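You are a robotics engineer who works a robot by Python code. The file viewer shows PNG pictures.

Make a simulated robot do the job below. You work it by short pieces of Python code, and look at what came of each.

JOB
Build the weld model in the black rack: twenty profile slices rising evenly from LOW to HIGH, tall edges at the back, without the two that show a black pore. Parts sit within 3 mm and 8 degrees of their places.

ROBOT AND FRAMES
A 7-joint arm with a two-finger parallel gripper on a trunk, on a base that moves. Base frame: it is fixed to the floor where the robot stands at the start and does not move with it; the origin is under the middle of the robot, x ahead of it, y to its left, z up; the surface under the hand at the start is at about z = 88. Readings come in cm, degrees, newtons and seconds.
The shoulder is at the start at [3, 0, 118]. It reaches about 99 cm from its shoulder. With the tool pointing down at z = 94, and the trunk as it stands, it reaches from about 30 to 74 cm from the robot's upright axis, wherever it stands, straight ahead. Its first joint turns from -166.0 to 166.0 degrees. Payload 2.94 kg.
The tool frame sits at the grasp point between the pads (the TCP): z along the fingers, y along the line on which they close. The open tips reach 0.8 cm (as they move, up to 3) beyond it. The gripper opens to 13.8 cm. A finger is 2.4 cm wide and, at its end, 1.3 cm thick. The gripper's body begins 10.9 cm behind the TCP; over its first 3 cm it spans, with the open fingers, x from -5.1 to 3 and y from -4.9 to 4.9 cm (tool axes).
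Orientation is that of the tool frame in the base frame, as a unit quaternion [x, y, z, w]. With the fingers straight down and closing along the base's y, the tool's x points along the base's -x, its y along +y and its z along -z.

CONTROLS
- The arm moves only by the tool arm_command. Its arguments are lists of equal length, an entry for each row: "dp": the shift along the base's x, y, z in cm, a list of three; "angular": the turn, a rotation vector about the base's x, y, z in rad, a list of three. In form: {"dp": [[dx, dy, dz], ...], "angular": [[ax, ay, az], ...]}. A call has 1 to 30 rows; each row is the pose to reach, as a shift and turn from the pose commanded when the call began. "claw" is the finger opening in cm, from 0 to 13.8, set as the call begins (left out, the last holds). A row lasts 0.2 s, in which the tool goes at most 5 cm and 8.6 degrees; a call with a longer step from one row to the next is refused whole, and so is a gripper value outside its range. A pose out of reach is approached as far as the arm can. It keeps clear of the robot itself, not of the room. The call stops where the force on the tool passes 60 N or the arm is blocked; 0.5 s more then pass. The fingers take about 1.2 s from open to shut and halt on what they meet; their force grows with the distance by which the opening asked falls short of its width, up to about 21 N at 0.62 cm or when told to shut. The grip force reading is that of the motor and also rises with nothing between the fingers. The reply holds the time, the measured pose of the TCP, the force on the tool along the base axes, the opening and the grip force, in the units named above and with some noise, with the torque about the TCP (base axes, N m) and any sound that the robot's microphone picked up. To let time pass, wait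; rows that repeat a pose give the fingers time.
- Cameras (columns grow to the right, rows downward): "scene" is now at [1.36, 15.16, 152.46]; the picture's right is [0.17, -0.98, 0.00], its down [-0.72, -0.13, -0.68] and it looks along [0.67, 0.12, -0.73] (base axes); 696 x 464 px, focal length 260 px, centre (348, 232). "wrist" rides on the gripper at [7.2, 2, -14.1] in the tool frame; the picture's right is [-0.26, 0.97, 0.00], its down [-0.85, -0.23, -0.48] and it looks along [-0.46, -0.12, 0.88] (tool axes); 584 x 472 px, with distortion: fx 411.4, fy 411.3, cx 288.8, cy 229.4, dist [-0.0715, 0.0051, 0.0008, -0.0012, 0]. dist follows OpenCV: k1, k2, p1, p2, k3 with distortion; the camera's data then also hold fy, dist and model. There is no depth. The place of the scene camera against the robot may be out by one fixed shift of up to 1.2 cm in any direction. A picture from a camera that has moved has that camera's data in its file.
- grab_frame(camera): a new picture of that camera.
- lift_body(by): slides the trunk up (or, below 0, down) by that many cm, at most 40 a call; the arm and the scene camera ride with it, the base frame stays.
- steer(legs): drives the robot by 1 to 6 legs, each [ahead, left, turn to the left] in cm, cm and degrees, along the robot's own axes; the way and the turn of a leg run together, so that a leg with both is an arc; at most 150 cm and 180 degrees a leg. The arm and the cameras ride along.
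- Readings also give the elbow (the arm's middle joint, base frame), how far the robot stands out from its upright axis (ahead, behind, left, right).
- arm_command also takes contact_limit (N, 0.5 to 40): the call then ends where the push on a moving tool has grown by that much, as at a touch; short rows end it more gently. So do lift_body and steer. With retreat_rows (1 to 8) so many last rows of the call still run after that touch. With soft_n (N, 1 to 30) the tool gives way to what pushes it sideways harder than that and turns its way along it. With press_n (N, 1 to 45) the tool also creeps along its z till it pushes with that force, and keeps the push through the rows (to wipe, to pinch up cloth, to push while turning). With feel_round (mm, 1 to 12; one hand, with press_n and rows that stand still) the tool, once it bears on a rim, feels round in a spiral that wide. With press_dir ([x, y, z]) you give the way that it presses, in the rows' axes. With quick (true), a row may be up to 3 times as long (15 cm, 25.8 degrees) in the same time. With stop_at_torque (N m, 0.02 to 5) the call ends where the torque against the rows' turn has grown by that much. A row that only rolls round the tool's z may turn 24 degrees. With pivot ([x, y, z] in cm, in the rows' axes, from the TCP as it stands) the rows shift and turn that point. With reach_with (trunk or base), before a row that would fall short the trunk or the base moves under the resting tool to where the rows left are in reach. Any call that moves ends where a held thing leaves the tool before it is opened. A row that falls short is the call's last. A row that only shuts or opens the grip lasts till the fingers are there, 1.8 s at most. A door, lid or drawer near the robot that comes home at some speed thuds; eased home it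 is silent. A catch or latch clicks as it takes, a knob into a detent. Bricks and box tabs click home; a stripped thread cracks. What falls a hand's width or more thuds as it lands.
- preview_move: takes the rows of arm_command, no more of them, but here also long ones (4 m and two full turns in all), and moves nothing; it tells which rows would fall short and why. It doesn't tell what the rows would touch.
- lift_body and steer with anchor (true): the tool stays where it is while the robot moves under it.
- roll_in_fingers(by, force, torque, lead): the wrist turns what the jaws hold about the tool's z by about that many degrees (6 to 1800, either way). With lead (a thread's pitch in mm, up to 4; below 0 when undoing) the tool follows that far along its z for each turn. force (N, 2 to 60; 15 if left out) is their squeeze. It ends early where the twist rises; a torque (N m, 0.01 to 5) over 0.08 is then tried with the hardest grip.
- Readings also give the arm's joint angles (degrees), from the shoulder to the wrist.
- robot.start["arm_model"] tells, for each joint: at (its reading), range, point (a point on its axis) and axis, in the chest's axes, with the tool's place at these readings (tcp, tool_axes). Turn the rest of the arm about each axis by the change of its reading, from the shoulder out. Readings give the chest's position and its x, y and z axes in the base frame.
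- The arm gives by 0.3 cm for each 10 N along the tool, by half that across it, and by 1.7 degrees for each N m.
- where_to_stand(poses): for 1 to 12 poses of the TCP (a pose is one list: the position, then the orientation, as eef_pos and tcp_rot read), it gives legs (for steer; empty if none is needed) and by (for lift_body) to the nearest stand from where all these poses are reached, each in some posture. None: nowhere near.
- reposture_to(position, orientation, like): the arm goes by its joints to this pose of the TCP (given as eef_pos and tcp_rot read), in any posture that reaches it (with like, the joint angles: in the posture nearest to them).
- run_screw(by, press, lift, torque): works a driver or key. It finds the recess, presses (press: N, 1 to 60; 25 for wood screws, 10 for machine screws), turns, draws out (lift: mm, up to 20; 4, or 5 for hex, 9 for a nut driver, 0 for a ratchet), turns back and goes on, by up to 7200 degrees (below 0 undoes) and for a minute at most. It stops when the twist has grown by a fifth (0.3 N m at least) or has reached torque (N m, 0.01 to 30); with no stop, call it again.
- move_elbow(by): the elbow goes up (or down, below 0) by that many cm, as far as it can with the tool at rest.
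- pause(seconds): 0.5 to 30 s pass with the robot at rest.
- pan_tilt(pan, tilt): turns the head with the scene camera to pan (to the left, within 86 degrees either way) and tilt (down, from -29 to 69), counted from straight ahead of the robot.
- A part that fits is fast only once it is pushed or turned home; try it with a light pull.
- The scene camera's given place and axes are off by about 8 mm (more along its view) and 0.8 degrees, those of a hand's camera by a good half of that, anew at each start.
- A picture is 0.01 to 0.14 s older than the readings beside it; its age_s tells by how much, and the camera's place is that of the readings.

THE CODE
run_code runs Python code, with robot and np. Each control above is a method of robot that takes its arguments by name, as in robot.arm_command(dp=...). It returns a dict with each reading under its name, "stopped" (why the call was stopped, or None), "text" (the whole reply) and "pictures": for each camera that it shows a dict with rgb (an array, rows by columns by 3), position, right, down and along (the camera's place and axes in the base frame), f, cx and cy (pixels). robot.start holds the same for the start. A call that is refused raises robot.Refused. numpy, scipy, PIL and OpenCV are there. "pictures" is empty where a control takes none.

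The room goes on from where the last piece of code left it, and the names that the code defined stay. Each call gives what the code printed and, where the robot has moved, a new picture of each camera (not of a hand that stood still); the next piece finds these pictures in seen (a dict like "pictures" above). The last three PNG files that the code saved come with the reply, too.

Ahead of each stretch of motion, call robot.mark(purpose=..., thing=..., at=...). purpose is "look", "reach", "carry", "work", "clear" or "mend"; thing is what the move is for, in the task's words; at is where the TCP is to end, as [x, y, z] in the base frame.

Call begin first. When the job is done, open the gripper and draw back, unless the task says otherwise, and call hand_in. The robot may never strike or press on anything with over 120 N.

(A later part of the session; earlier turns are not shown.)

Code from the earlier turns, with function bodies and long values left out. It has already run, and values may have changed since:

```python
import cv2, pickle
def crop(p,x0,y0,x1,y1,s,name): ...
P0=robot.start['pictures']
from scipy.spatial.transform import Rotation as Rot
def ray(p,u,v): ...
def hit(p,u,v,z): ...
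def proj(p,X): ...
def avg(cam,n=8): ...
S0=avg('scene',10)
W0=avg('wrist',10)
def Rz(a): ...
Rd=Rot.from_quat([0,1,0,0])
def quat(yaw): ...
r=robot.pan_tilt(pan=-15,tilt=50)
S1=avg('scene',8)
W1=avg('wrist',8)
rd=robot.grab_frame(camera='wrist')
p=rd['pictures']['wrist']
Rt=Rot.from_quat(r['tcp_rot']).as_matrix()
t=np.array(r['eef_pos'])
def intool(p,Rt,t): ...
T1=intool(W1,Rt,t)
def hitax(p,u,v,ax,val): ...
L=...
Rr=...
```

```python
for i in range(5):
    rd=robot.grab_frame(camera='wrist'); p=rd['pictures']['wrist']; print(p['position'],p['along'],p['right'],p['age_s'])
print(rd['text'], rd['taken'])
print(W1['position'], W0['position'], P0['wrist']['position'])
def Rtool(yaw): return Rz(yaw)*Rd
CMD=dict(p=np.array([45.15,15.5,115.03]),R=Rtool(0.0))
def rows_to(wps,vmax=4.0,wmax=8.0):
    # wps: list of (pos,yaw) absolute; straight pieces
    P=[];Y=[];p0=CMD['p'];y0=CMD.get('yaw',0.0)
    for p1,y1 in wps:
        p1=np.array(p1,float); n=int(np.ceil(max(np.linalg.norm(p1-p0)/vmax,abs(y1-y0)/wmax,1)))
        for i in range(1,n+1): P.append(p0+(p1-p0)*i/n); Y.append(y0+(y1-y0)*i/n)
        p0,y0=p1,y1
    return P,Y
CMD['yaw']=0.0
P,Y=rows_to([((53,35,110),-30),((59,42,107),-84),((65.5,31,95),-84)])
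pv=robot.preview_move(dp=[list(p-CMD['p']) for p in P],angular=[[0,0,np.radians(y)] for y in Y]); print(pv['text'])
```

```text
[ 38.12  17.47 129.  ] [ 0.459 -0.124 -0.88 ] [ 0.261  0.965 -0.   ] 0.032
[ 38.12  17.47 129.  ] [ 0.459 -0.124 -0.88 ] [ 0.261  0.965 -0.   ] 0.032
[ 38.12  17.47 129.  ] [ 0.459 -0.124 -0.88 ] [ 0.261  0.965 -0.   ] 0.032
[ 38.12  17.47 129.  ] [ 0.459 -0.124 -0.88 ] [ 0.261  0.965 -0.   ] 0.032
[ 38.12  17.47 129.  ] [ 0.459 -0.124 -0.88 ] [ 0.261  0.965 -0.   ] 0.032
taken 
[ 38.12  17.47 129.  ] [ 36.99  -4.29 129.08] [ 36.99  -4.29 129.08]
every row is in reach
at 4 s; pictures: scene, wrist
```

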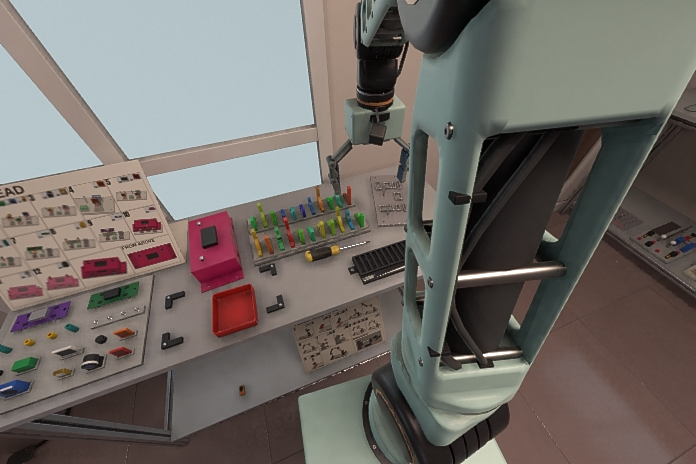

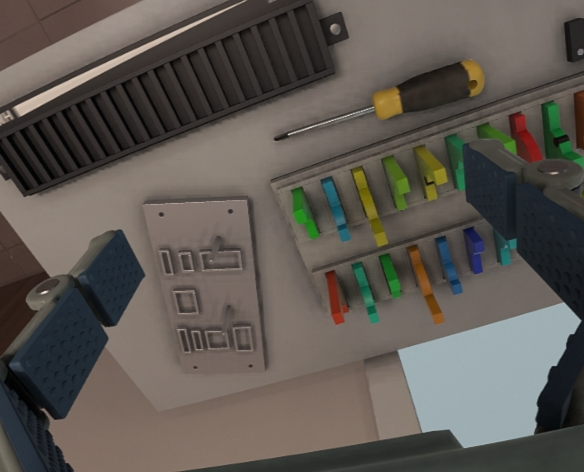

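```python
from scipy.interpolate import CubicSpline, PchipInterpolator
LOG=[]
def plan(wps,vmax=4.2,wmax=8.2,ease=True,smooth=1.5):
    """polyline through (pos,yaw) with rounded corners, eased ends; returns absolute rows"""
    pts=[np.r_[CMD['p'],CMD['yaw']]]+[np.r_[np.array(p,float),y] for p,y in wps]
    pts=np.array(pts)
    seg=[max(np.linalg.norm((b-a)[:3])/vmax,abs((b-a)[3])/wmax,1e-3) for a,b in zip(pts[:-1],pts[1:])]
    s=np.r_[0,np.cumsum(seg)]; T=s[-1]
    n=int(np.ceil(T+(1.0 if ease else 0)))
    while True:
        if ease and n>=3:
            w=np.ones(n); w[0]=.55; w[-1]=.4
        else: w=np.ones(n)
        tt=np.cumsum(w)/w.sum()*T
        X=np.stack([np.interp(tt,s,pts[:,k]) for k in range(4)],1)
        D=np.diff(np.vstack([pts[0],X]),axis=0)
        if np.linalg.norm(D[:,:3],axis=1).max()<=min(4.95,vmax*1.02) and np.abs(D[:,3]).max()<=8.5: break
        n+=1
    return X
def send(X,**kw):
    r=robot.arm_command(dp=[list(map(float,x[:3]-CMD['p'])) for x in X],angular=[[0,0,float(np.radians(x[3]-CMD['yaw']))] for x in X],**kw)
    CMD['p']=X[-1][:3].copy(); CMD['yaw']=float(X[-1][3])
    LOG.append((CMD['p'].copy(),CMD['yaw'],{k:v for k,v in r.items() if k!='pictures'}))
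    return r
def yawof(r):
    e=(Rot.from_quat(r['tcp_rot'])*Rd.inv()); return e.as_euler('xyz',degrees=True)
def show(r): print('t',r['clock'],'cmd',CMD['p'],round(CMD['yaw'],2),'eef',np.array(r['eef_pos']),'rpy',yawof(r).round(2),'F',r['ft_force'],'w',r['gripper_width'],r['finger_force'],'stop',r['stopped'])
def go(wps,vmax=4.2,wmax=8.2,**kw):
    X=plan(wps,vmax,wmax); r=send(X,**kw); show(r); return r
VIEWS={}
def snap(name,r,n=5):
    p=avg('wrist',n); p['cmd']=(CMD['p'].copy(),CMD['yaw']); p['eef']=np.array(r['eef_pos']); p['quat']=np.array(r['tcp_rot']); p['width']=r['gripper_width']; p['joints']=r['joint angles']; VIEWS[name]=p; return p
snap('W1',r)
robot.mark(purpose="look",thing="profile slices (heights and pores)",at=[53,37,109])
r=go([((53,37,109),-15)]); print(r['text'])
A=snap('A',r); crop(A,0,0,584,472,2.4,'a.png')
```

```text
t 6.0 cmd [ 53.  37. 109.] -15.0 eef [ 53.02  36.88 109.11] rpy [ -0.03   0.23 -14.93] F [0.4, -0.8, 0.1] w 13.8 0.1 stop None
clock: 6.0
eef_pos: [53.02, 36.88, 109.11]
tcp_rot: [0.13, 0.992, 0.0, -0.002]
ft_force: [0.4, -0.8, 0.1]
torque: [0.02, 0.01, 0.01]
gripper_width: 13.8
finger_force: 0.1
joint angles: [-27.6, 26.1, -14.0, 91.3, 6.9, 63.6, 26.9]
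elbow: [21.19, 29.59, 148.61]
joints allow a turn about the tool's z of: [180.0, -250.0]
trunk travel left (down, up): [-40.0, 5.4]
robot x, y, heading: [0.85, 22.15, 0.0]
stands out: [57.4, 28.3, 28.3, 28.3]
chest position: [1.02, 21.7, 117.99]
chest axes: [[1.0, 0.0016, 0.0001], [-0.0016, 1.0, 0.0001], [-0.0001, -0.0001, 1.0]]
head pan, tilt: [-15.0, 50.0]
at 6 s; pictures: scene, wrist, a.png
```

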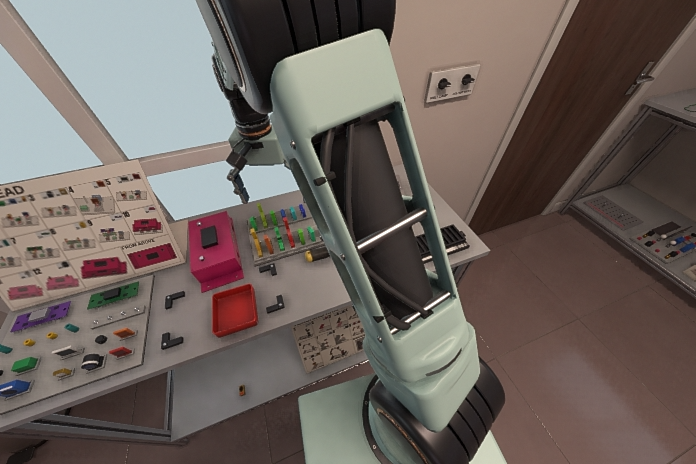

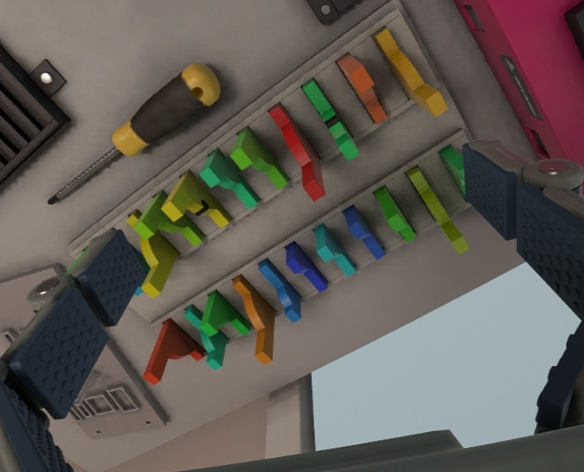

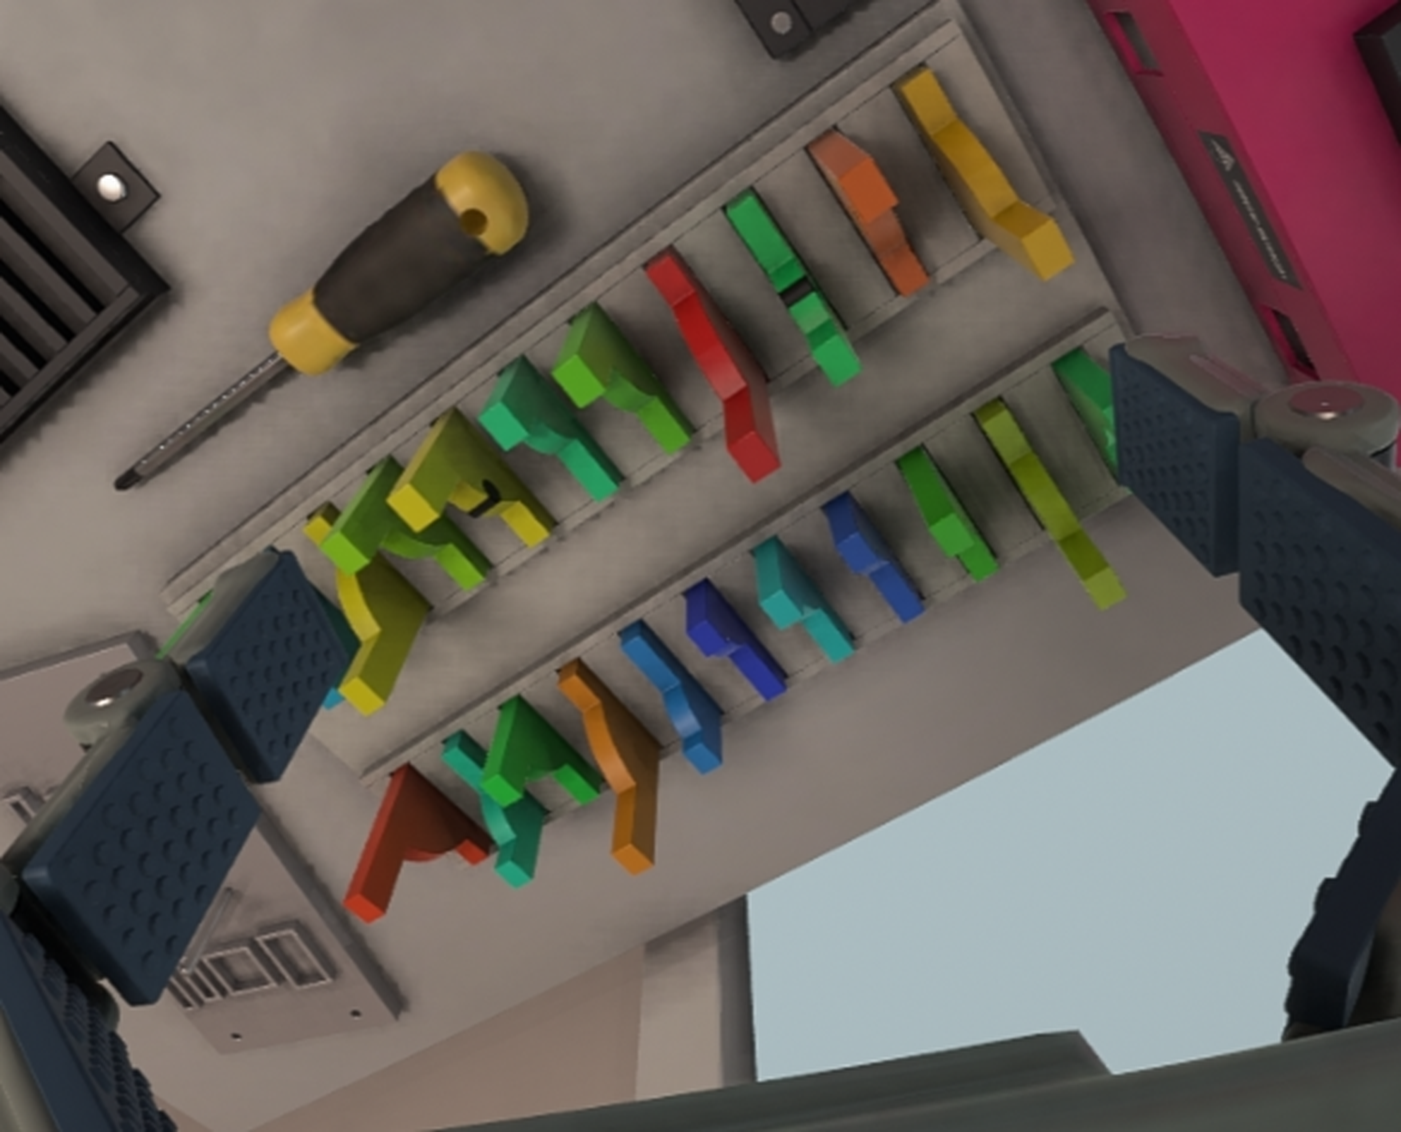

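```python
robot.mark(purpose="look",thing="profile slices (heights)",at=[60,41.5,106])
r=go([((60,41.5,106),-83.6)]); print(r['joint angles'])
B=snap('B',r); crop(B,0,0,584,472,2.4,'a.png')
```

```text
t 8.4 cmd [ 60.   41.5 106. ] -83.6 eef [ 59.91  41.57 105.94] rpy [ -0.01  -0.16 -83.51] F [0.0, 0.7, 0.1] w 13.8 0.0 stop None
[-34.7, 42.3, -25.8, 72.5, 18.1, 69.1, 92.1]
at 8 s; pictures: scene, wrist, a.png
```

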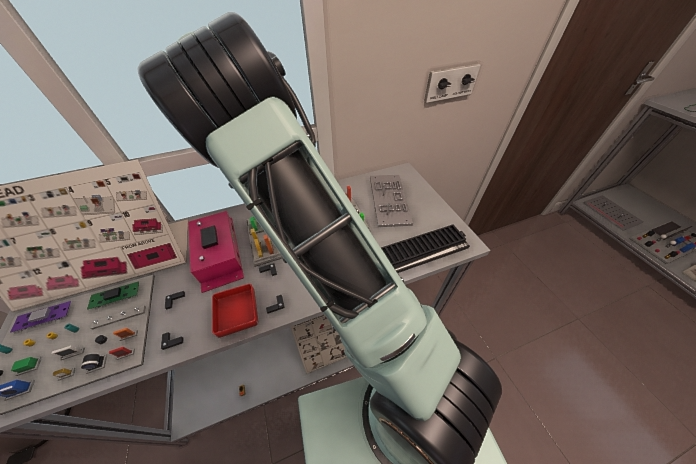

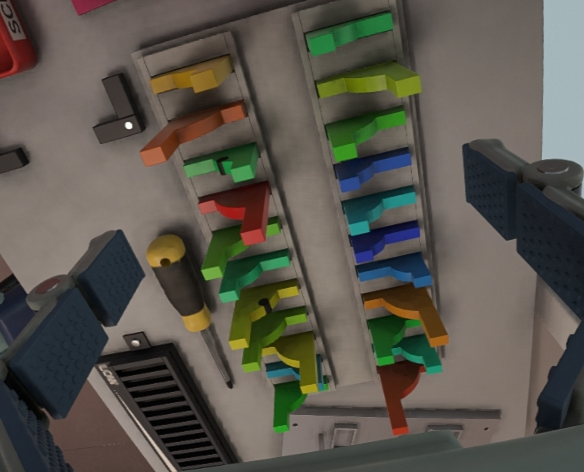

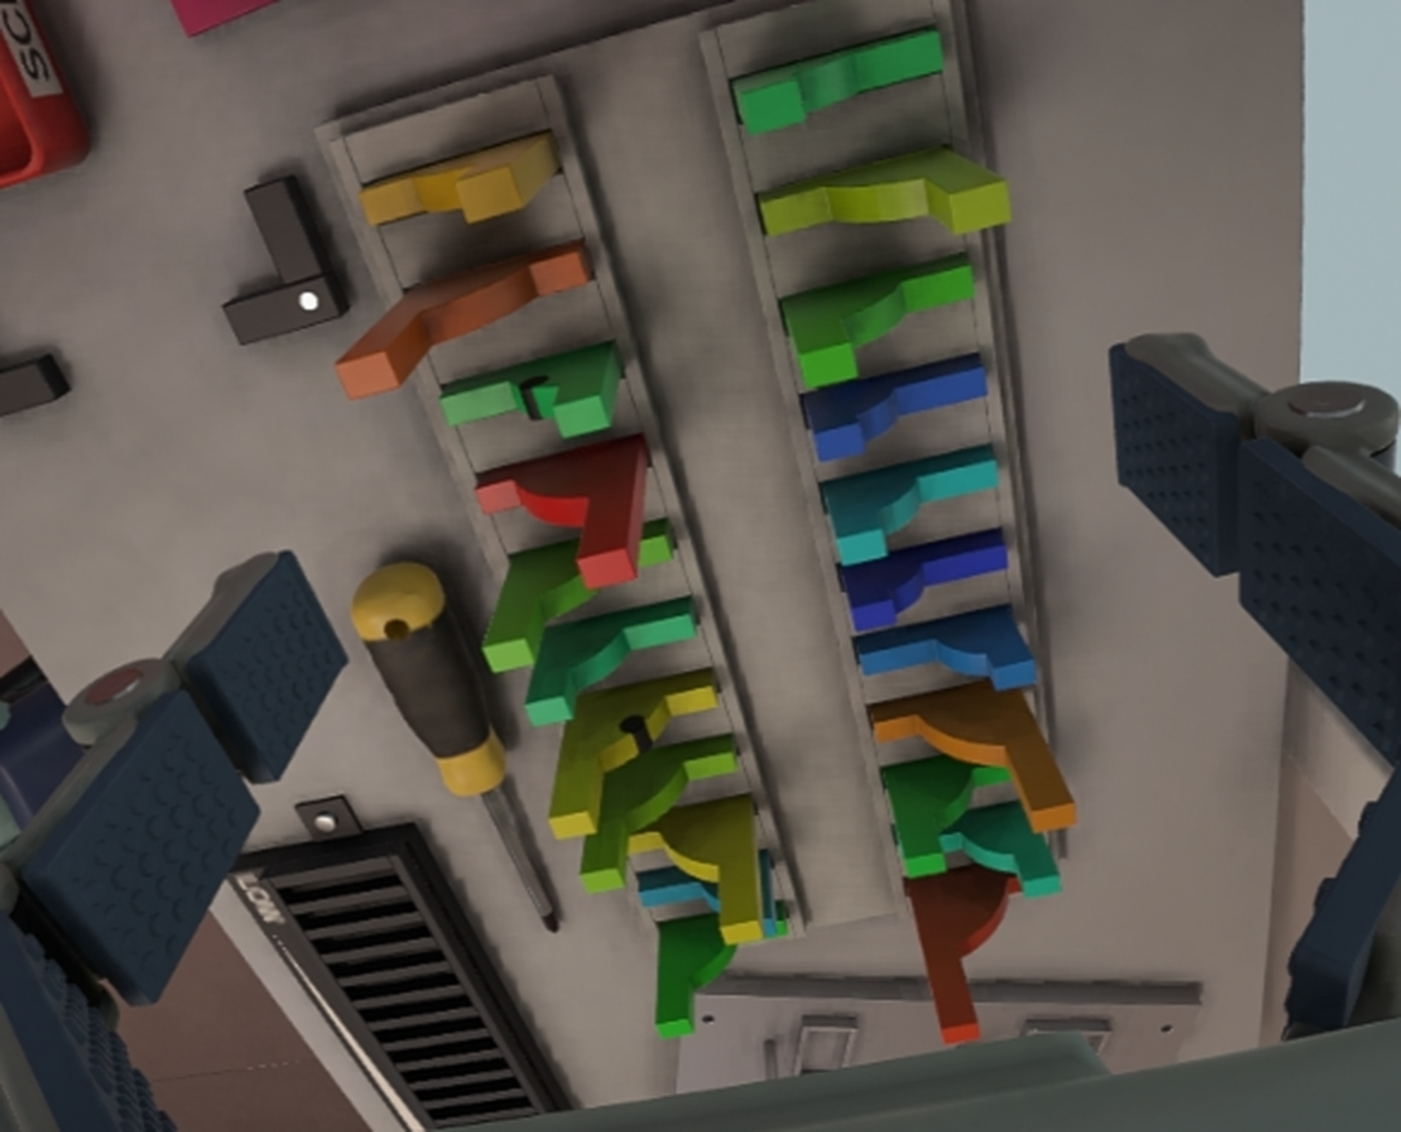

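```python
from scipy.optimize import least_squares
obs={'B':{k:(u/2.4,v/2.4) for k,(u,v) in dict(F1=(487,194),F2=(368,375),F3=(580,415),F4=(608,568),F5=(509,656),F6=(549,709),F7=(572,823),F8=(602,880),F9=(742,933),F11=(674,1027),B1=(772,107),B2=(980,207),B3=(829,365),B4=(840,441),B5=(862,547),B6=(874,614),B7=(1014,673),B8=(1054,815),B9=(923,864),B10=(1041,884),B11=(961,1032)).items()},
'A':{k:(u/2.4,v/2.4) for k,(u,v) in dict(F1=(1046,255),F2=(870,195),F3=(838,363),F4=(757,460),F5=(577,382),F6=(503,423),F7=(413,507),F8=(345,550),F9=(364,693),B2=(1105,588),B3=(946,535),B4=(848,532),B5=(781,610),B6=(708,635),B7=(703,754),B8=(633,855),B9=(502,786),B10=(516,869),B11=(365,905)).items()},
'W1':{k:(u/6.5+270,v/6.5+130) for k,(u,v) in dict(F11=(200,562),F10=(483,683),F9=(722,710),F8=(865,365),F7=(1108,302),B11=(442,1226),B10=(672,1222),B9=(812,1010),B8=(1093,1225),B7=(1212,1033)).items()}}
obs['W1']['B6']=(320/6.5+430,1148/6.5+70)
names=['F%d'%i for i in range(1,12)]+['B%d'%i for i in range(1,12)]
def tri(prs):
    M=np.zeros((3,3));b=np.zeros(3)
    for p,(u,v) in prs:
        d=ray(p,u,v);Q=np.eye(3)-np.outer(d,d);M+=Q;b+=Q@p['position']
    X=np.linalg.solve(M,b); return X,[np.round(proj(p,X)[0]-uv,1) for p,uv in prs]
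def hue(p,u,v):
    c=p['rgb'][int(v)-1:int(v)+2,int(u)-1:int(u)+2].reshape(-1,3).mean(0)/255
    import colorsys; return colorsys.rgb_to_hsv(*c)[0]*360
for n in names:
    prs=[(VIEWS[v],obs[v][n]) for v in obs if n in obs[v]]
    h=[round(hue(p,*uv)) for p,uv in prs]
    if len(prs)>1:
        X,e=tri(prs); print(n,X.round(2),h,e)
    else: print(n,h)
for n,p in VIEWS.items():
    q=intool(p,Rtool(p['cmd'][1]).as_matrix(),p['cmd'][0]); q2=intool(p,Rot.from_quat(p['quat']).as_matrix(),p['eef'])
    print(n,q['position'],q['along'],q['right'],'|',q2['position'],q2['along'],q2['right'])
```

```text
F1 [55.96 46.19 96.41] [41, 42] [array([0.1, 0.1]), array([ 0.1, -0.1])]
F2 [52.13 42.64 96.97] [18, 19] [array([-0.5, -0.6]), array([-0.4,  0.6])]
F3 [56.59 39.88 94.42] [129, 138] [array([-0.3, -0.4]), array([-0.2,  0.4])]
F4 [56.96 36.7  97.45] [3, 1] [array([-0.6, -0.8]), array([-0.4,  0.8])]
F5 [52.98 32.96 95.27] [92, 95] [array([-0.6, -0.7]), array([-0.4,  0.8])]
F6 [53.29 29.77 93.8 ] [144, 149] [array([-0.7, -0.9]), array([-0.5,  1.1])]
F7 [53.64 26.73 96.12] [54, 55, 54] [array([-0.8, -0.2]), array([0.6, 1.1]), array([-0.4, -0.3])]
F8 [53.93 23.56 95.62] [81, 80, 83] [array([-1.1, -0.8]), array([0.3, 2. ]), array([-0.3, -0.5])]
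F9 [58.44 20.79 96.12] [54, 54, 53] [array([-1. , -1.3]), array([-0.3,  2.2]), array([-0.1, -0.5])]
F10 [191]
F11 [54.93 14.06 94.88] [117, 117] [array([-0.3, -0.2]), array([-0.1,  0.4])]
B1 [137]
B2 [67.28 44.13 95.77] [68, 70] [array([-0.9, -1.2]), array([-0.5,  1. ])]
B3 [63.45 40.37 94.72] [107, 111] [array([-0.5, -0.7]), array([-0.3,  0.6])]
B4 [63.68 37.06 91.53] [222, 223] [array([-3.2, -3.6]), array([-1.5,  3.8])]
B5 [64.02 34.09 93.51] [177, 177] [array([-0.7, -0.9]), array([-0.3,  0.9])]
B6 [64.28 31.03 92.57] [235, 234, 234] [array([-1.4, -1.1]), array([0.1, 1.8]), array([-0.3, -0.2])]
B7 [68.8  28.19 92.97] [207, 207, 208] [array([-1.1, -1.2]), array([-0.1,  1.9]), array([-0.1, -0.5])]
B8 [69.12 25.02 96.5 ] [31, 31, 29] [array([-1.3, -1.2]), array([0.2, 2.1]), array([-0.2, -0.5])]
B9 [65.16 21.48 94.61] [127, 127, 127] [array([-0.8, -1. ]), array([-0.1,  2.1]), array([-0.1, -0.8])]
B10 [69.74 18.66 93.68] [163, 162, 162] [array([-0.8, -1.4]), array([-0.5,  2. ]), array([ 0.1, -0.6])]
B11 [65.86 15.05 97.03] [10, 10, 9] [array([-1., -1.]), array([0.1, 1.9]), array([-0.2, -0.5])]
W1 [  7.03   1.97 -13.97] [-0.459 -0.124  0.88 ] [-0.261  0.965  0.   ] | [  6.952   2.006 -13.906] [-0.458 -0.128  0.879] [-0.265  0.964  0.002]
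A [  7.127   1.91  -14.13 ] [-0.456 -0.125  0.881] [-0.261  0.965  0.001] | [  7.231   2.022 -13.992] [-0.46  -0.125  0.879] [-0.263  0.965 -0.   ]
B [  7.257   1.961 -14.   ] [-0.461 -0.125  0.878] [-0.263  0.965 -0.001] | [  7.134   2.051 -14.081] [-0.459 -0.125  0.88 ] [-0.265  0.964 -0.001]
at 8 s; pictures: none, as the robot has not moved
```

```python
src=r'''
import numpy as np, cv2
from scipy.spatial.transform import Rotation as Rot
from scipy.optimize import least_squares
from scipy.ndimage import map_coordinates, gaussian_filter
from PIL import Image, ImageDraw
Rd=Rot.from_quat([0,1,0,0])
def Rtool(yaw): return Rot.from_euler('z',yaw,degrees=True)*Rd
CAM_P=np.array([7.2,2.0,-14.08])
_r=np.array([-0.2620,0.9650,0.0]);_a=np.array([-0.4590,-0.1246,0.8797]); _r/=np.linalg.norm(_r); _a-=_r*(_a@_r); _a/=np.linalg.norm(_a)
CAM_R=np.stack([_r,np.cross(_a,_r),_a],1)
KD=dict(f=411.4,fy=411.3,cx=288.8,cy=229.4,dist=np.array([-0.0715,0.0051,0.0008,-0.0012,0.]))
def toolpose(v):
    # mean of commanded pose, reading and the pose implied by the camera data
    Rc=np.stack([v['right'],v['down'],v['along']],1)
    R3=Rot.from_matrix(Rc@CAM_R.T); R2=Rot.from_quat(v['quat']); R1=Rtool(v['cmd'][1])
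    R=Rot.concatenate([R1,R2,R3]).mean()
    p3=np.array(v['position'])-R.apply(CAM_P)
    return (v['cmd'][0]+v['eef']+p3)/3,R
def camera(tp,tR,he,dv=np.zeros(6)):
    R=(Rot.from_rotvec(np.radians(dv[3:]))*tR).as_matrix(); p=tp+dv[:3]
    Rc=R@CAM_R@Rot.from_rotvec(np.radians(he[3:6])).as_matrix()
    return dict(KD,position=p+R@(CAM_P+he[:3]),right=Rc[:,0],down=Rc[:,1],along=Rc[:,2],tp=p,tR=R)
def proj(p,X):
    X=np.atleast_2d(np.array(X,float))-np.array(p['position'])
    x=X@np.array(p['right']); y=X@np.array(p['down']); z=X@np.array(p['along'])
    x=x/z;y=y/z
    if 'dist' in p:
        k1,k2,p1,p2,k3=p['dist']; r2=np.minimum(x*x+y*y,2.0); g=1+k1*r2+k2*r2*r2
        x,y=x*g+2*p1*x*y+p2*(r2+2*x*x), y*g+p1*(r2+2*y*y)+2*p2*x*y
    return np.stack([p['f']*x+p['cx'],p.get('fy',p['f'])*y+p['cy']],-1)
def prism(poly,y0,y1,R,o):
    # convex polygon in local (x,z), extruded along local y -> half spaces N.X<=d in world
    poly=np.array(poly,float); c=poly.mean(0); N=[];d=[]
    for a,b in zip(poly,np.roll(poly,-1,0)):
        e=b-a
        if np.linalg.norm(e)<1e-6: continue
        n=np.array([e[1],-e[0]]);n/=np.linalg.norm(n)
        if n@(c-a)>0:n=-n
        N.append([n[0],0,n[1]]);d.append(n@a)
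    N+=[[0,1,0],[0,-1,0]];d+=[y1,-y0]
    N=np.array(N)@R.T; return N,np.array(d)+N@o
def box(x0,x1,y0,y1,z0,z1,R,o): return prism([(x0,z0),(x1,z0),(x1,z1),(x0,z1)],y0,y1,R,o)
def hidden(C,X,solids,eps=0.015):
    D=X-C; out=np.zeros(len(X),bool)
    for N,d in solids:
        den=D@N.T; num=(d-eps-N@C)[None,:]
        with np.errstate(divide='ignore',invalid='ignore'): t=num/den
        lo=np.where(den<0,t,-np.inf).max(1); hi=np.where(den>0,t,np.inf).min(1)
        out|=(np.maximum(lo,0)<np.minimum(hi,1))
    return out
def tipz(w):
    L=6.9; s=(w/2-1.85)/L; return 0.8+L*(np.sqrt(1-s*s)-np.sqrt(1-(5.05/L)**2))
def fingers(cam,w,m=0.12):
    R=cam['tR'];o=cam['tp'];tz=tipz(w);S=[]
    for sg in (1,-1):
        for (ya,yb,za,zb,xx) in [(-m,1.3+m,tz-7.6,tz+m,1.15+m),(0.3,2.4,tz-7.6,tz-2.6,1.4+m),(-m-1.9*(w/13.8)-0.3,3,tz-12,tz-7.4,1.5+m)]:
            y=sorted([sg*(w/2+ya),sg*(w/2+yb)]); S.append(box(-xx,xx,y[0],y[1],za,zb,R,o))
    return S
def measure(img,uv,nrm,rng,mode='rgb',pol=None):
    s=np.arange(-rng-1,rng+1.01,0.25); tg=np.stack([-nrm[:,1],nrm[:,0]],1)
    pr=0
    for k in (-1,0,1):
        P=uv[:,None,:]+s[None,:,None]*nrm[:,None,:]+k*0.7*tg[:,None,:]
        pr=pr+np.stack([map_coordinates(img[...,c],[P[...,1]-.5,P[...,0]-.5],order=3,mode='nearest',prefilter=True) for c in range(img.shape[2])],-1)/3
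    g=(pr[:,4:]-pr[:,:-4]); s2=s[2:-2]
    G=np.linalg.norm(g,axis=-1) if pol is None else np.maximum(g.mean(-1)*pol[:,None],0)
    Gw=G*np.exp(-0.5*(s2/(rng*1.1))**2)
    i=np.clip(Gw.argmax(1),1,len(s2)-2); ar=np.arange(len(i))
    for _ in range(3):
        i=np.clip(i+(G[ar,i+1]>G[ar,i]).astype(int)-((G[ar,i-1]>G[ar,i])&(G[ar,i-1]>G[ar,i+1])).astype(int),1,len(s2)-2)
    a,b,c=G[ar,i-1],G[ar,i],G[ar,i+1]
    off=s2[i]+0.25*np.clip(0.5*(a-c)/(a-2*b+c-1e-9),-1,1)
    ok=(b>=a)&(b>=c)&(np.abs(off)<rng)
    return off,b*ok
def Rzm(a):
    a=np.radians(a);c,s=np.cos(a),np.sin(a);return np.array([[c,-s,0],[s,c,0],[0,0,1.]])
def slice_edges(L,t,pl,zl,h,leg,zh):
    # local: +x to the tall edge, z absolute (or local); list of (A,B,n)
    a=L/2;b=t/2;xi=a-pl;E=[]
    for y in (-b,b):
        E+=[((xi,y,h),(a,y,h),3),((a,y,h),(a,y,zh+.25),7),((xi,y,h),(xi,y,min(zl+leg+.15,h-.2)),3),((-a,y,zl),(xi-leg-.1,y,zl),4),((-a,y,zl),(-a,y,zh+.25),2)]
    E+=[((xi,-b,h),(xi,b,h),3),((a,-b,h),(a,b,h),3),((-a,-b,zl),(-a,b,zl),3)]
    return E
FR=None
def samples(E):
    A=np.array([e[0] for e in E],float);B=np.array([e[1] for e in E],float);n=np.array([e[2] for e in E])
    idx=np.repeat(np.arange(len(E)),n); f=np.concatenate([(np.arange(k)+1.)/(k+1) for k in n])
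    D=B-A; return A[idx]+D[idx]*f[:,None],(D/np.maximum(np.linalg.norm(D,axis=1,keepdims=True),1e-9))[idx]
def slice_solids(L,t,pl,zl,h,leg,z0,R,o):
    a=L/2;b=t/2;xi=a-pl
    u=np.linspace(0,1,6); bul=0.2*leg*4*u*(1-u)*.707
    arc=[(xi-leg*(1-q)-k,zl+leg*q+k) for q,k in zip(u,bul)]
    return [box(-a,a,-b,b,z0,zl,R,o),box(xi,a,-b,b,zl-.5,h,R,o),prism(arc+[(xi+.1,zl+leg),(xi+.1,zl-.1),(xi-leg,zl-.1)],-b,b,R,o)]
def overlay(img,pts,name,bx=None,s=3,cols=None):
    H,W=img.shape[:2]; x0,y0,x1,y1=bx or (0,0,W,H)
    im=Image.fromarray(img).crop((x0,y0,x1,y1)).resize((int((x1-x0)*s),int((y1-y0)*s)),Image.BICUBIC); d=ImageDraw.Draw(im)
    for P,c in zip(pts,cols or ['white','red','cyan','yellow']):
        for u,v in P: d.ellipse([(u-x0)*s-1.3,(v-y0)*s-1.3,(u-x0)*s+1.3,(v-y0)*s+1.3],fill=c)
    im.save(name)
'''
open('vis.py','w').write(src); exec(src)
order=['B6','B4','B7','F10','B5','B10','F6','B1','B9','F11','B3','F5','F8','B2','F9','F1','B8','F2','B11','F4']
back=set('B2 B7 B8 B10 F1 F3 F4 F9 F10'.split())
rank={n:i for i,n in enumerate(order)}; rank['F3']=7;rank['F7']=14
PAR=dict(he=np.zeros(6),hold=np.array([59.6,30.6,6.4,3.2,10.9]),dim=np.array([5.4,1.0,1.3,90.6,89.6]),
  h=np.array([92.5+.255*rank[n] for n in names]),da=np.zeros(22),db=np.zeros(22))
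for v in ['W1','A','B']: PAR['v'+v]=np.zeros(6); VIEWS[v]['tool']=toolpose(VIEWS[v]); VIEWS[v]['in']=list(names)
def slice_pose(P,n):
    i=names.index(n); x,y,th,pit,gap=P['hold']; R=Rzm(th)
    o=np.array([x,y,0])+R@np.array([(gap/2 if n[0]=='B' else -gap/2)+P['da'][i],(6-int(n[1:]))*pit+P['db'][i],0])
    return (R if n in back else Rzm(th+180)),o
def legof(n): return 1.5+1.6*rank[n]/19
def cam_of(P,v): return camera(*VIEWS[v]['tool'],P['he'],P['v'+v])
def top_c(P,n):
    R,o=slice_pose(P,n); L,t,pl,zl,zh=P['dim']; return o+R@np.array([L/2-pl/2,0,P['h'][names.index(n)]])
def pack(P,keys): return np.concatenate([np.ravel(P[k]) for k in keys])
def unpack(P,keys,x):
    Q=dict(P);i=0
    for k in keys: m=len(P[k]);Q[k]=x[i:i+m];i+=m
    return Q
SV=np.array([.06,.06,.06,.1,.1,.1]); SH=np.array([.3,.3,.3,.4,.4,.4])
keys=['he','hold','h','vW1','vA','vB']
def f0(x):
    Q=unpack(PAR,keys,x); res=[]
    for v in obs:
        c=cam_of(Q,v); ns=list(obs[v]); res.append(((proj(c,[top_c(Q,n) for n in ns])-np.array([obs[v][n] for n in ns]))/.7).ravel()); res.append(Q['v'+v]/SV)
    res.append(Q['he']/SH); res.append((Q['h']-PAR['h'])/1.0); return np.concatenate(res)
s=least_squares(f0,pack(PAR,keys),loss='soft_l1'); PAR=unpack(PAR,keys,s.x)
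print(PAR, np.sqrt(np.mean(s.fun**2)))
def hold_pts(P,ns):
    X=[];T=[];L,t,pl,zl,zh=P['dim']
    for n in ns:
        R,o=slice_pose(P,n); x,tg=samples(slice_edges(L,t,pl,zl,P['h'][names.index(n)],legof(n),zh)); X.append(x@R.T+o);T.append(tg@R.T)
    return np.vstack(X),np.vstack(T)
def hold_solids(P,ns):
    S=[];L,t,pl,zl,zh=P['dim']
    for n in ns:
        R,o=slice_pose(P,n); S+=slice_solids(L,t,pl,zl,P['h'][names.index(n)],legof(n),zh-1,R,o)
    return S
def visible(c,X,S,w):
    uv=proj(c,X); z=(X-c['position'])@c['along']
    return (~hidden(c['position'],X,S+fingers(c,w)))&(z>3)&(uv[:,0]>5)&(uv[:,0]<579)&(uv[:,1]>5)&(uv[:,1]<np.minimum(466,466-(uv[:,0]-170)*0.155))
for v,f in zip(['W1','A','B'],['a.png','b.png','c.png']):
    c=cam_of(PAR,v); X,T=hold_pts(PAR,names); m=visible(c,X,hold_solids(PAR,names),13.8)
    overlay(VIEWS[v]['rgb'],[proj(c,X[m])],f,{'W1':(270,80,584,340),'A':(100,10,490,400),'B':(120,0,470,445)}[v],3.5)
```

```text
{'he': array([-0.417,  0.016,  0.377, -0.038, -0.164, -0.03 ]), 'hold': array([60.96 , 30.543,  5.534,  3.145, 10.818]), 'dim': array([ 5.4,  1. ,  1.3, 90.6, 89.6]), 'h': array([96.663, 97.134, 94.639, 97.549, 95.581, 94.15 , 96.171, 95.667, 96.187, 93.42 , 94.856, 94.179, 96.003, 95.204, 92.224, 93.784, 92.646, 93.128, 96.6  ,
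       94.646, 93.827, 97.127]), 'da': array([0., 0., 0., 0., 0., 0., 0., 0., 0., 0., 0., 0., 0., 0., 0., 0., 0., 0., 0., 0., 0., 0.]), 'db': array([0., 0., 0., 0., 0., 0., 0., 0., 0., 0., 0., 0., 0., 0., 0., 0., 0., 0., 0., 0., 0., 0.]), 'vW1': array([ 0.025,  0.084, -0.044,  0.039,  0.042,  0.032]), 'vA': array([-0.032, -0.078,  0.056, -0.149, -0.073, -0.003]), 'vB': array([ 0.005, -0.001, -0.015,  0.051, -0.013, -0.034])} 0.9778289565649319
at 8 s; pictures: a.png, b.png, c.png
```

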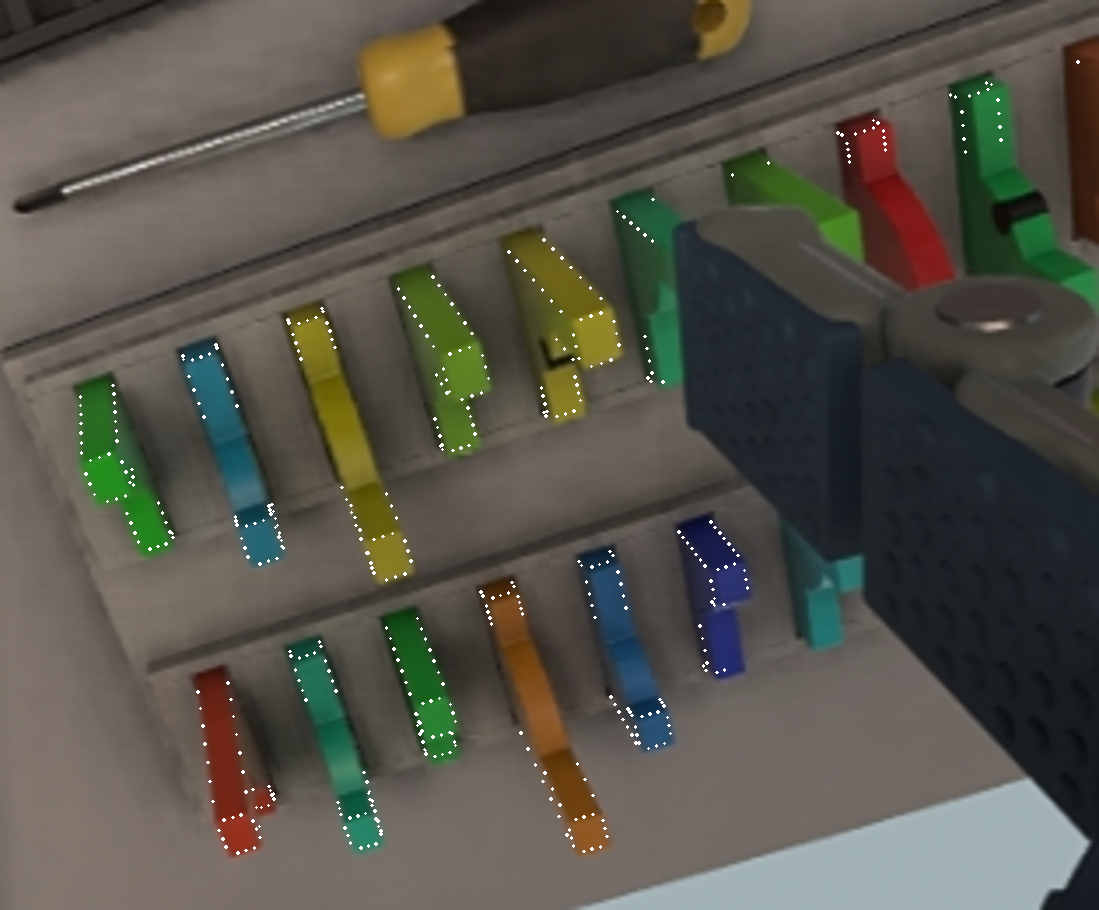

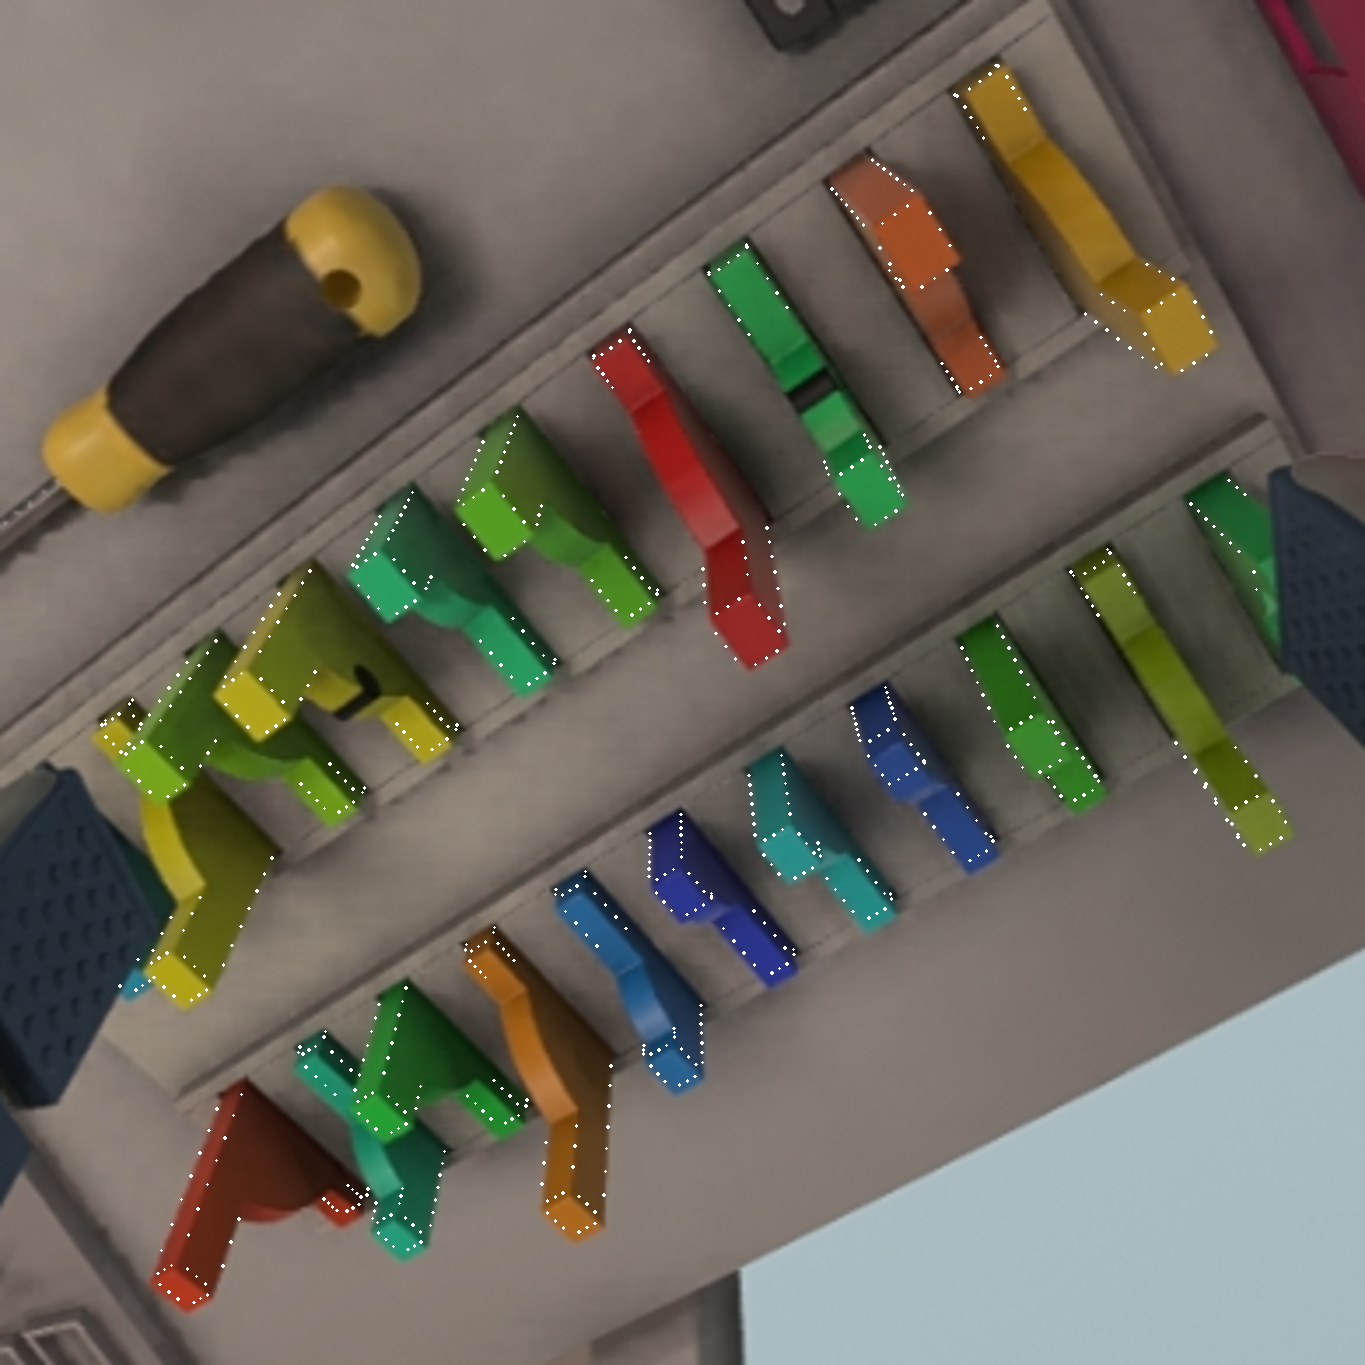

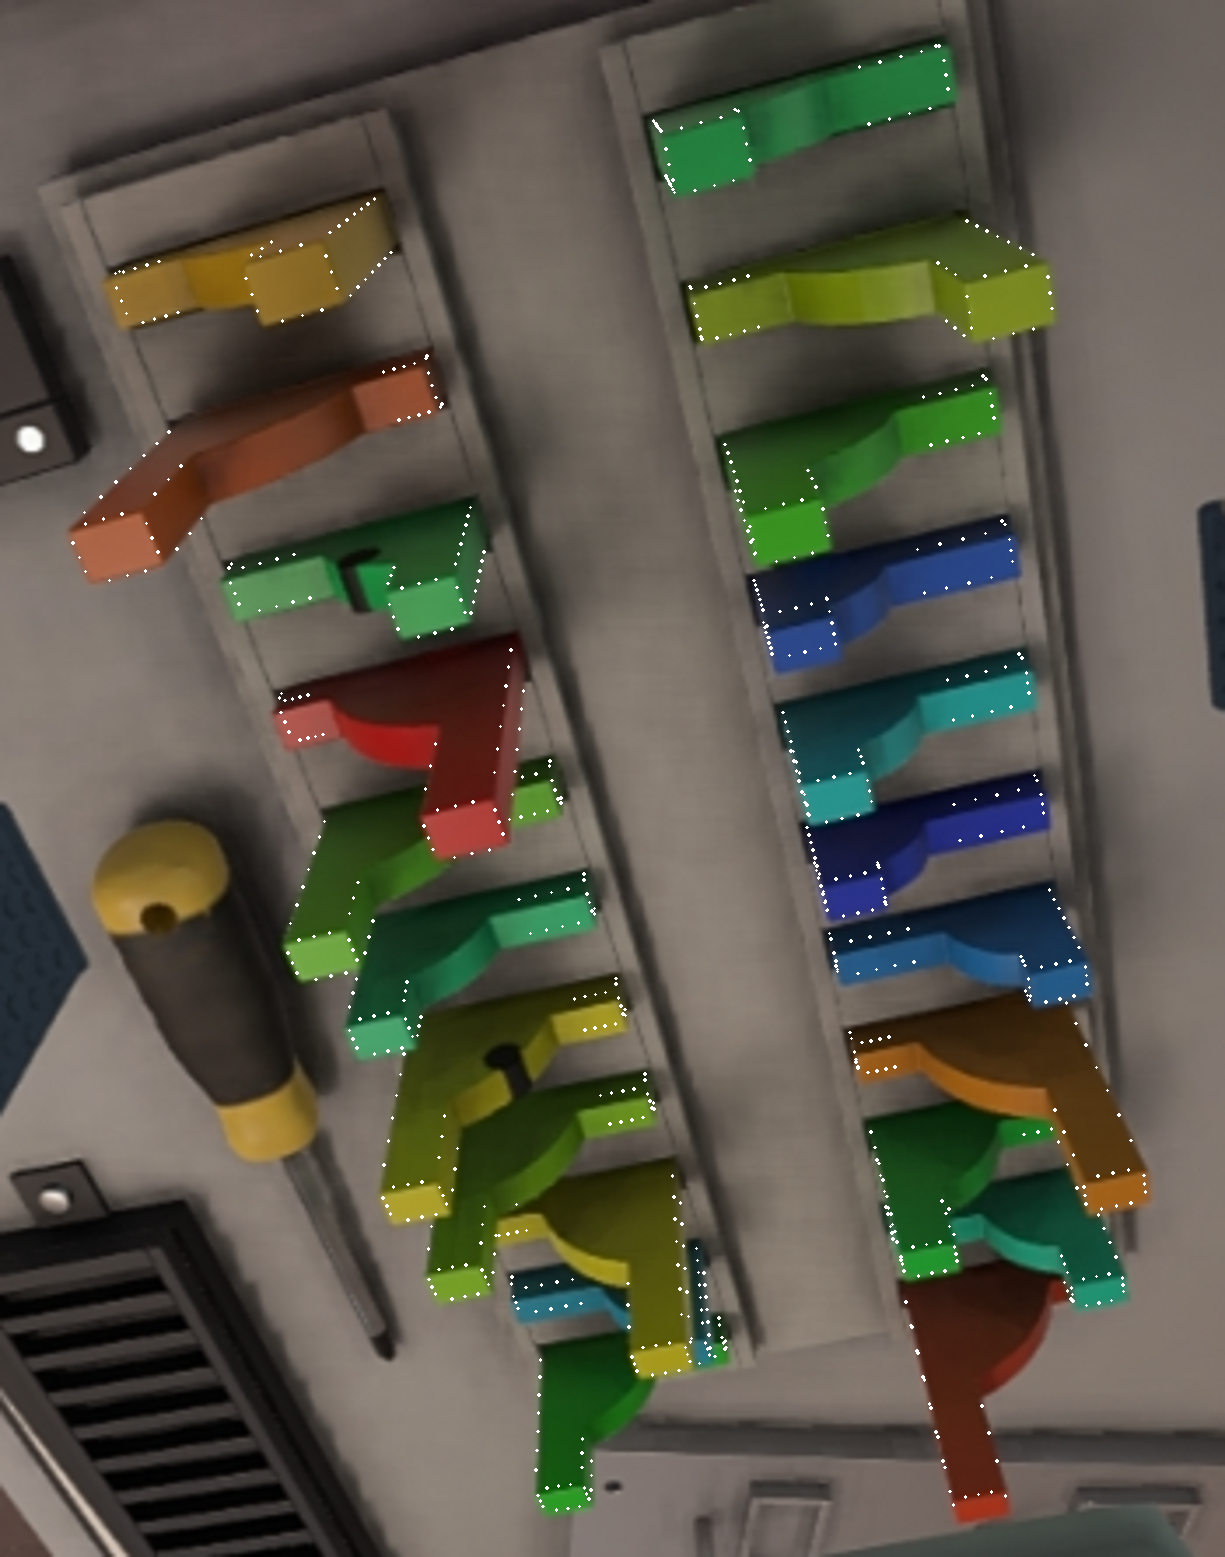

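```python
PAR['dim'][3]=91.1; PAR['h'][names.index('B4')]=92.9
def legof(n): return 1.3+1.6*rank[n]/19
def getobs(P,v,ptsfun,S,rng,gmin=12,pol=None):
    V=VIEWS[v]; c=cam_of(P,v); X,T=ptsfun(P); m=visible(c,X,S,V['width'])
    uv=proj(c,X); d=proj(c,X+0.05*T)-uv; ln=np.linalg.norm(d,axis=1); m&=ln>0.12
    d=d/np.maximum(ln,1e-9)[:,None]; nrm=np.stack([-d[:,1],d[:,0]],1); idx=np.where(m)[0]
    if 'f32' not in V: V['f32']=V['rgb'].astype(float)
    if len(idx)==0: return idx,uv[idx],nrm[idx],np.zeros(0)
    off,g=measure(V['f32'],uv[idx],nrm[idx],rng); k=g>gmin; idx=idx[k]
    return idx,uv[idx]+nrm[idx]*off[k,None],nrm[idx],np.clip(g[k]/35,0.3,1)
def fit_hold(P,views,keys,rng,P0=None):
    S=hold_solids(P,names); O={v:getobs(P,v,lambda Q:hold_pts(Q,names),S,rng) for v in views}
    def f(x):
        Q=unpack(P,keys,x); X,T=hold_pts(Q,names); res=[]
        for v in views:
            idx,uv,n,w=O[v]; e=((proj(cam_of(Q,v),X[idx])-uv)*n).sum(1)*w/0.35
            res.append(np.sign(e)*np.sqrt(np.log1p(e*e))*0.6); res.append(Q['v'+v]/SV)
        res+= [Q['he']/SH,Q['da']/.05,Q['db']/.05]; return np.concatenate(res)
    s=least_squares(f,pack(P,keys),max_nfev=12); Q=unpack(P,keys,s.x)
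    X,T=hold_pts(Q,names)
    print([ (v,len(O[v][0]),round(float(np.median(np.abs(((proj(cam_of(Q,v),X[O[v][0]])-O[v][1])*O[v][2]).sum(1)))),3)) for v in views])
    return Q
import time;t0=time.time()
keys=['he','hold','dim','h','vW1','vA','vB']
dimf=PAR['dim'][4]
for rng in (3,2): PAR=fit_hold(PAR,['W1','A','B'],keys,rng); PAR['dim'][4]=dimf
for rng in (1.5,1.2): PAR=fit_hold(PAR,['W1','A','B'],keys+['da','db'],rng); PAR['dim'][4]=dimf
print(time.time()-t0)
for k,v in PAR.items(): print(k,v)
print([(n,round(PAR['h'][names.index(n)],2)) for n in order]); print(np.diff([PAR['h'][names.index(n)] for n in order]))
for v,f in zip(['A','B'],['b.png','c.png']):
    c=cam_of(PAR,v); X,T=hold_pts(PAR,names); m=visible(c,X,hold_solids(PAR,names),13.8)
    overlay(VIEWS[v]['rgb'],[proj(c,X[m])],f,{'W1':(270,80,584,340),'A':(100,10,490,400),'B':(120,0,470,445)}[v],3.5)
```

```text
[('W1', 473, 0.181), ('A', 745, 0.154), ('B', 781, 0.173)]
[('W1', 472, 0.178), ('A', 713, 0.13), ('B', 757, 0.158)]
[('W1', 461, 0.165), ('A', 713, 0.124), ('B', 746, 0.148)]
[('W1', 444, 0.153), ('A', 708, 0.119), ('B', 747, 0.142)]
12.91670298576355
he [ 0.01  -0.049 -0.001 -0.235 -0.139 -0.026]
hold [60.835 30.562  5.648  3.195 10.981]
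dim [ 5.561  0.959  1.366 91.067 89.6  ]
h [96.621 97.156 94.634 97.606 95.635 94.367 96.377 95.868 96.367 93.612 95.101 94.788 96.132 95.381 93.119 93.884 92.881 93.375 96.862 94.884 94.105 97.359]
da [ 0.004 -0.004  0.001  0.001  0.001  0.004  0.    -0.003 -0.009 -0.001  0.005  0.012 -0.004  0.002 -0.001  0.008  0.005 -0.006 -0.005  0.    -0.01  -0.001]
db [ 0.001  0.004  0.006 -0.002  0.002 -0.002 -0.     0.002 -0.004  0.004  0.004 -0.001 -0.001 -0.002 -0.004 -0.     0.    -0.002 -0.004 -0.003 -0.003  0.003]
vW1 [ 0.002  0.001 -0.004  0.     0.017  0.047]
vA [-0.001 -0.002  0.018  0.002  0.014  0.017]
vB [-0.001  0.001 -0.015 -0.044  0.004 -0.066]
[('B6', np.float64(92.88)), ('B4', np.float64(93.12)), ('B7', np.float64(93.37)), ('F10', np.float64(93.61)), ('B5', np.float64(93.88)), ('B10', np.float64(94.11)), ('F6', np.float64(94.37)), ('B1', np.float64(94.79)), ('B9', np.float64(94.88)), ('F11', np.float64(95.1)), ('B3', np.float64(95.38)), ('F5', np.float64(95.63)), ('F8', np.float64(95.87)), ('B2', np.float64(96.13)), ('F9', np.float64(96.37)), ('F1', np.float64(96.62)), ('B8', np.float64(96.86)), ('F2', np.float64(97.16)), ('B11', np.float64(97.36)), ('F4', np.float64(97.61))]
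[0.239 0.256 0.237 0.271 0.221 0.262 0.421 0.096 0.218 0.28  0.253 0.233 0.264 0.235 0.255 0.241 0.294 0.202 0.247]
at 8 s; pictures: b.png, c.png
```

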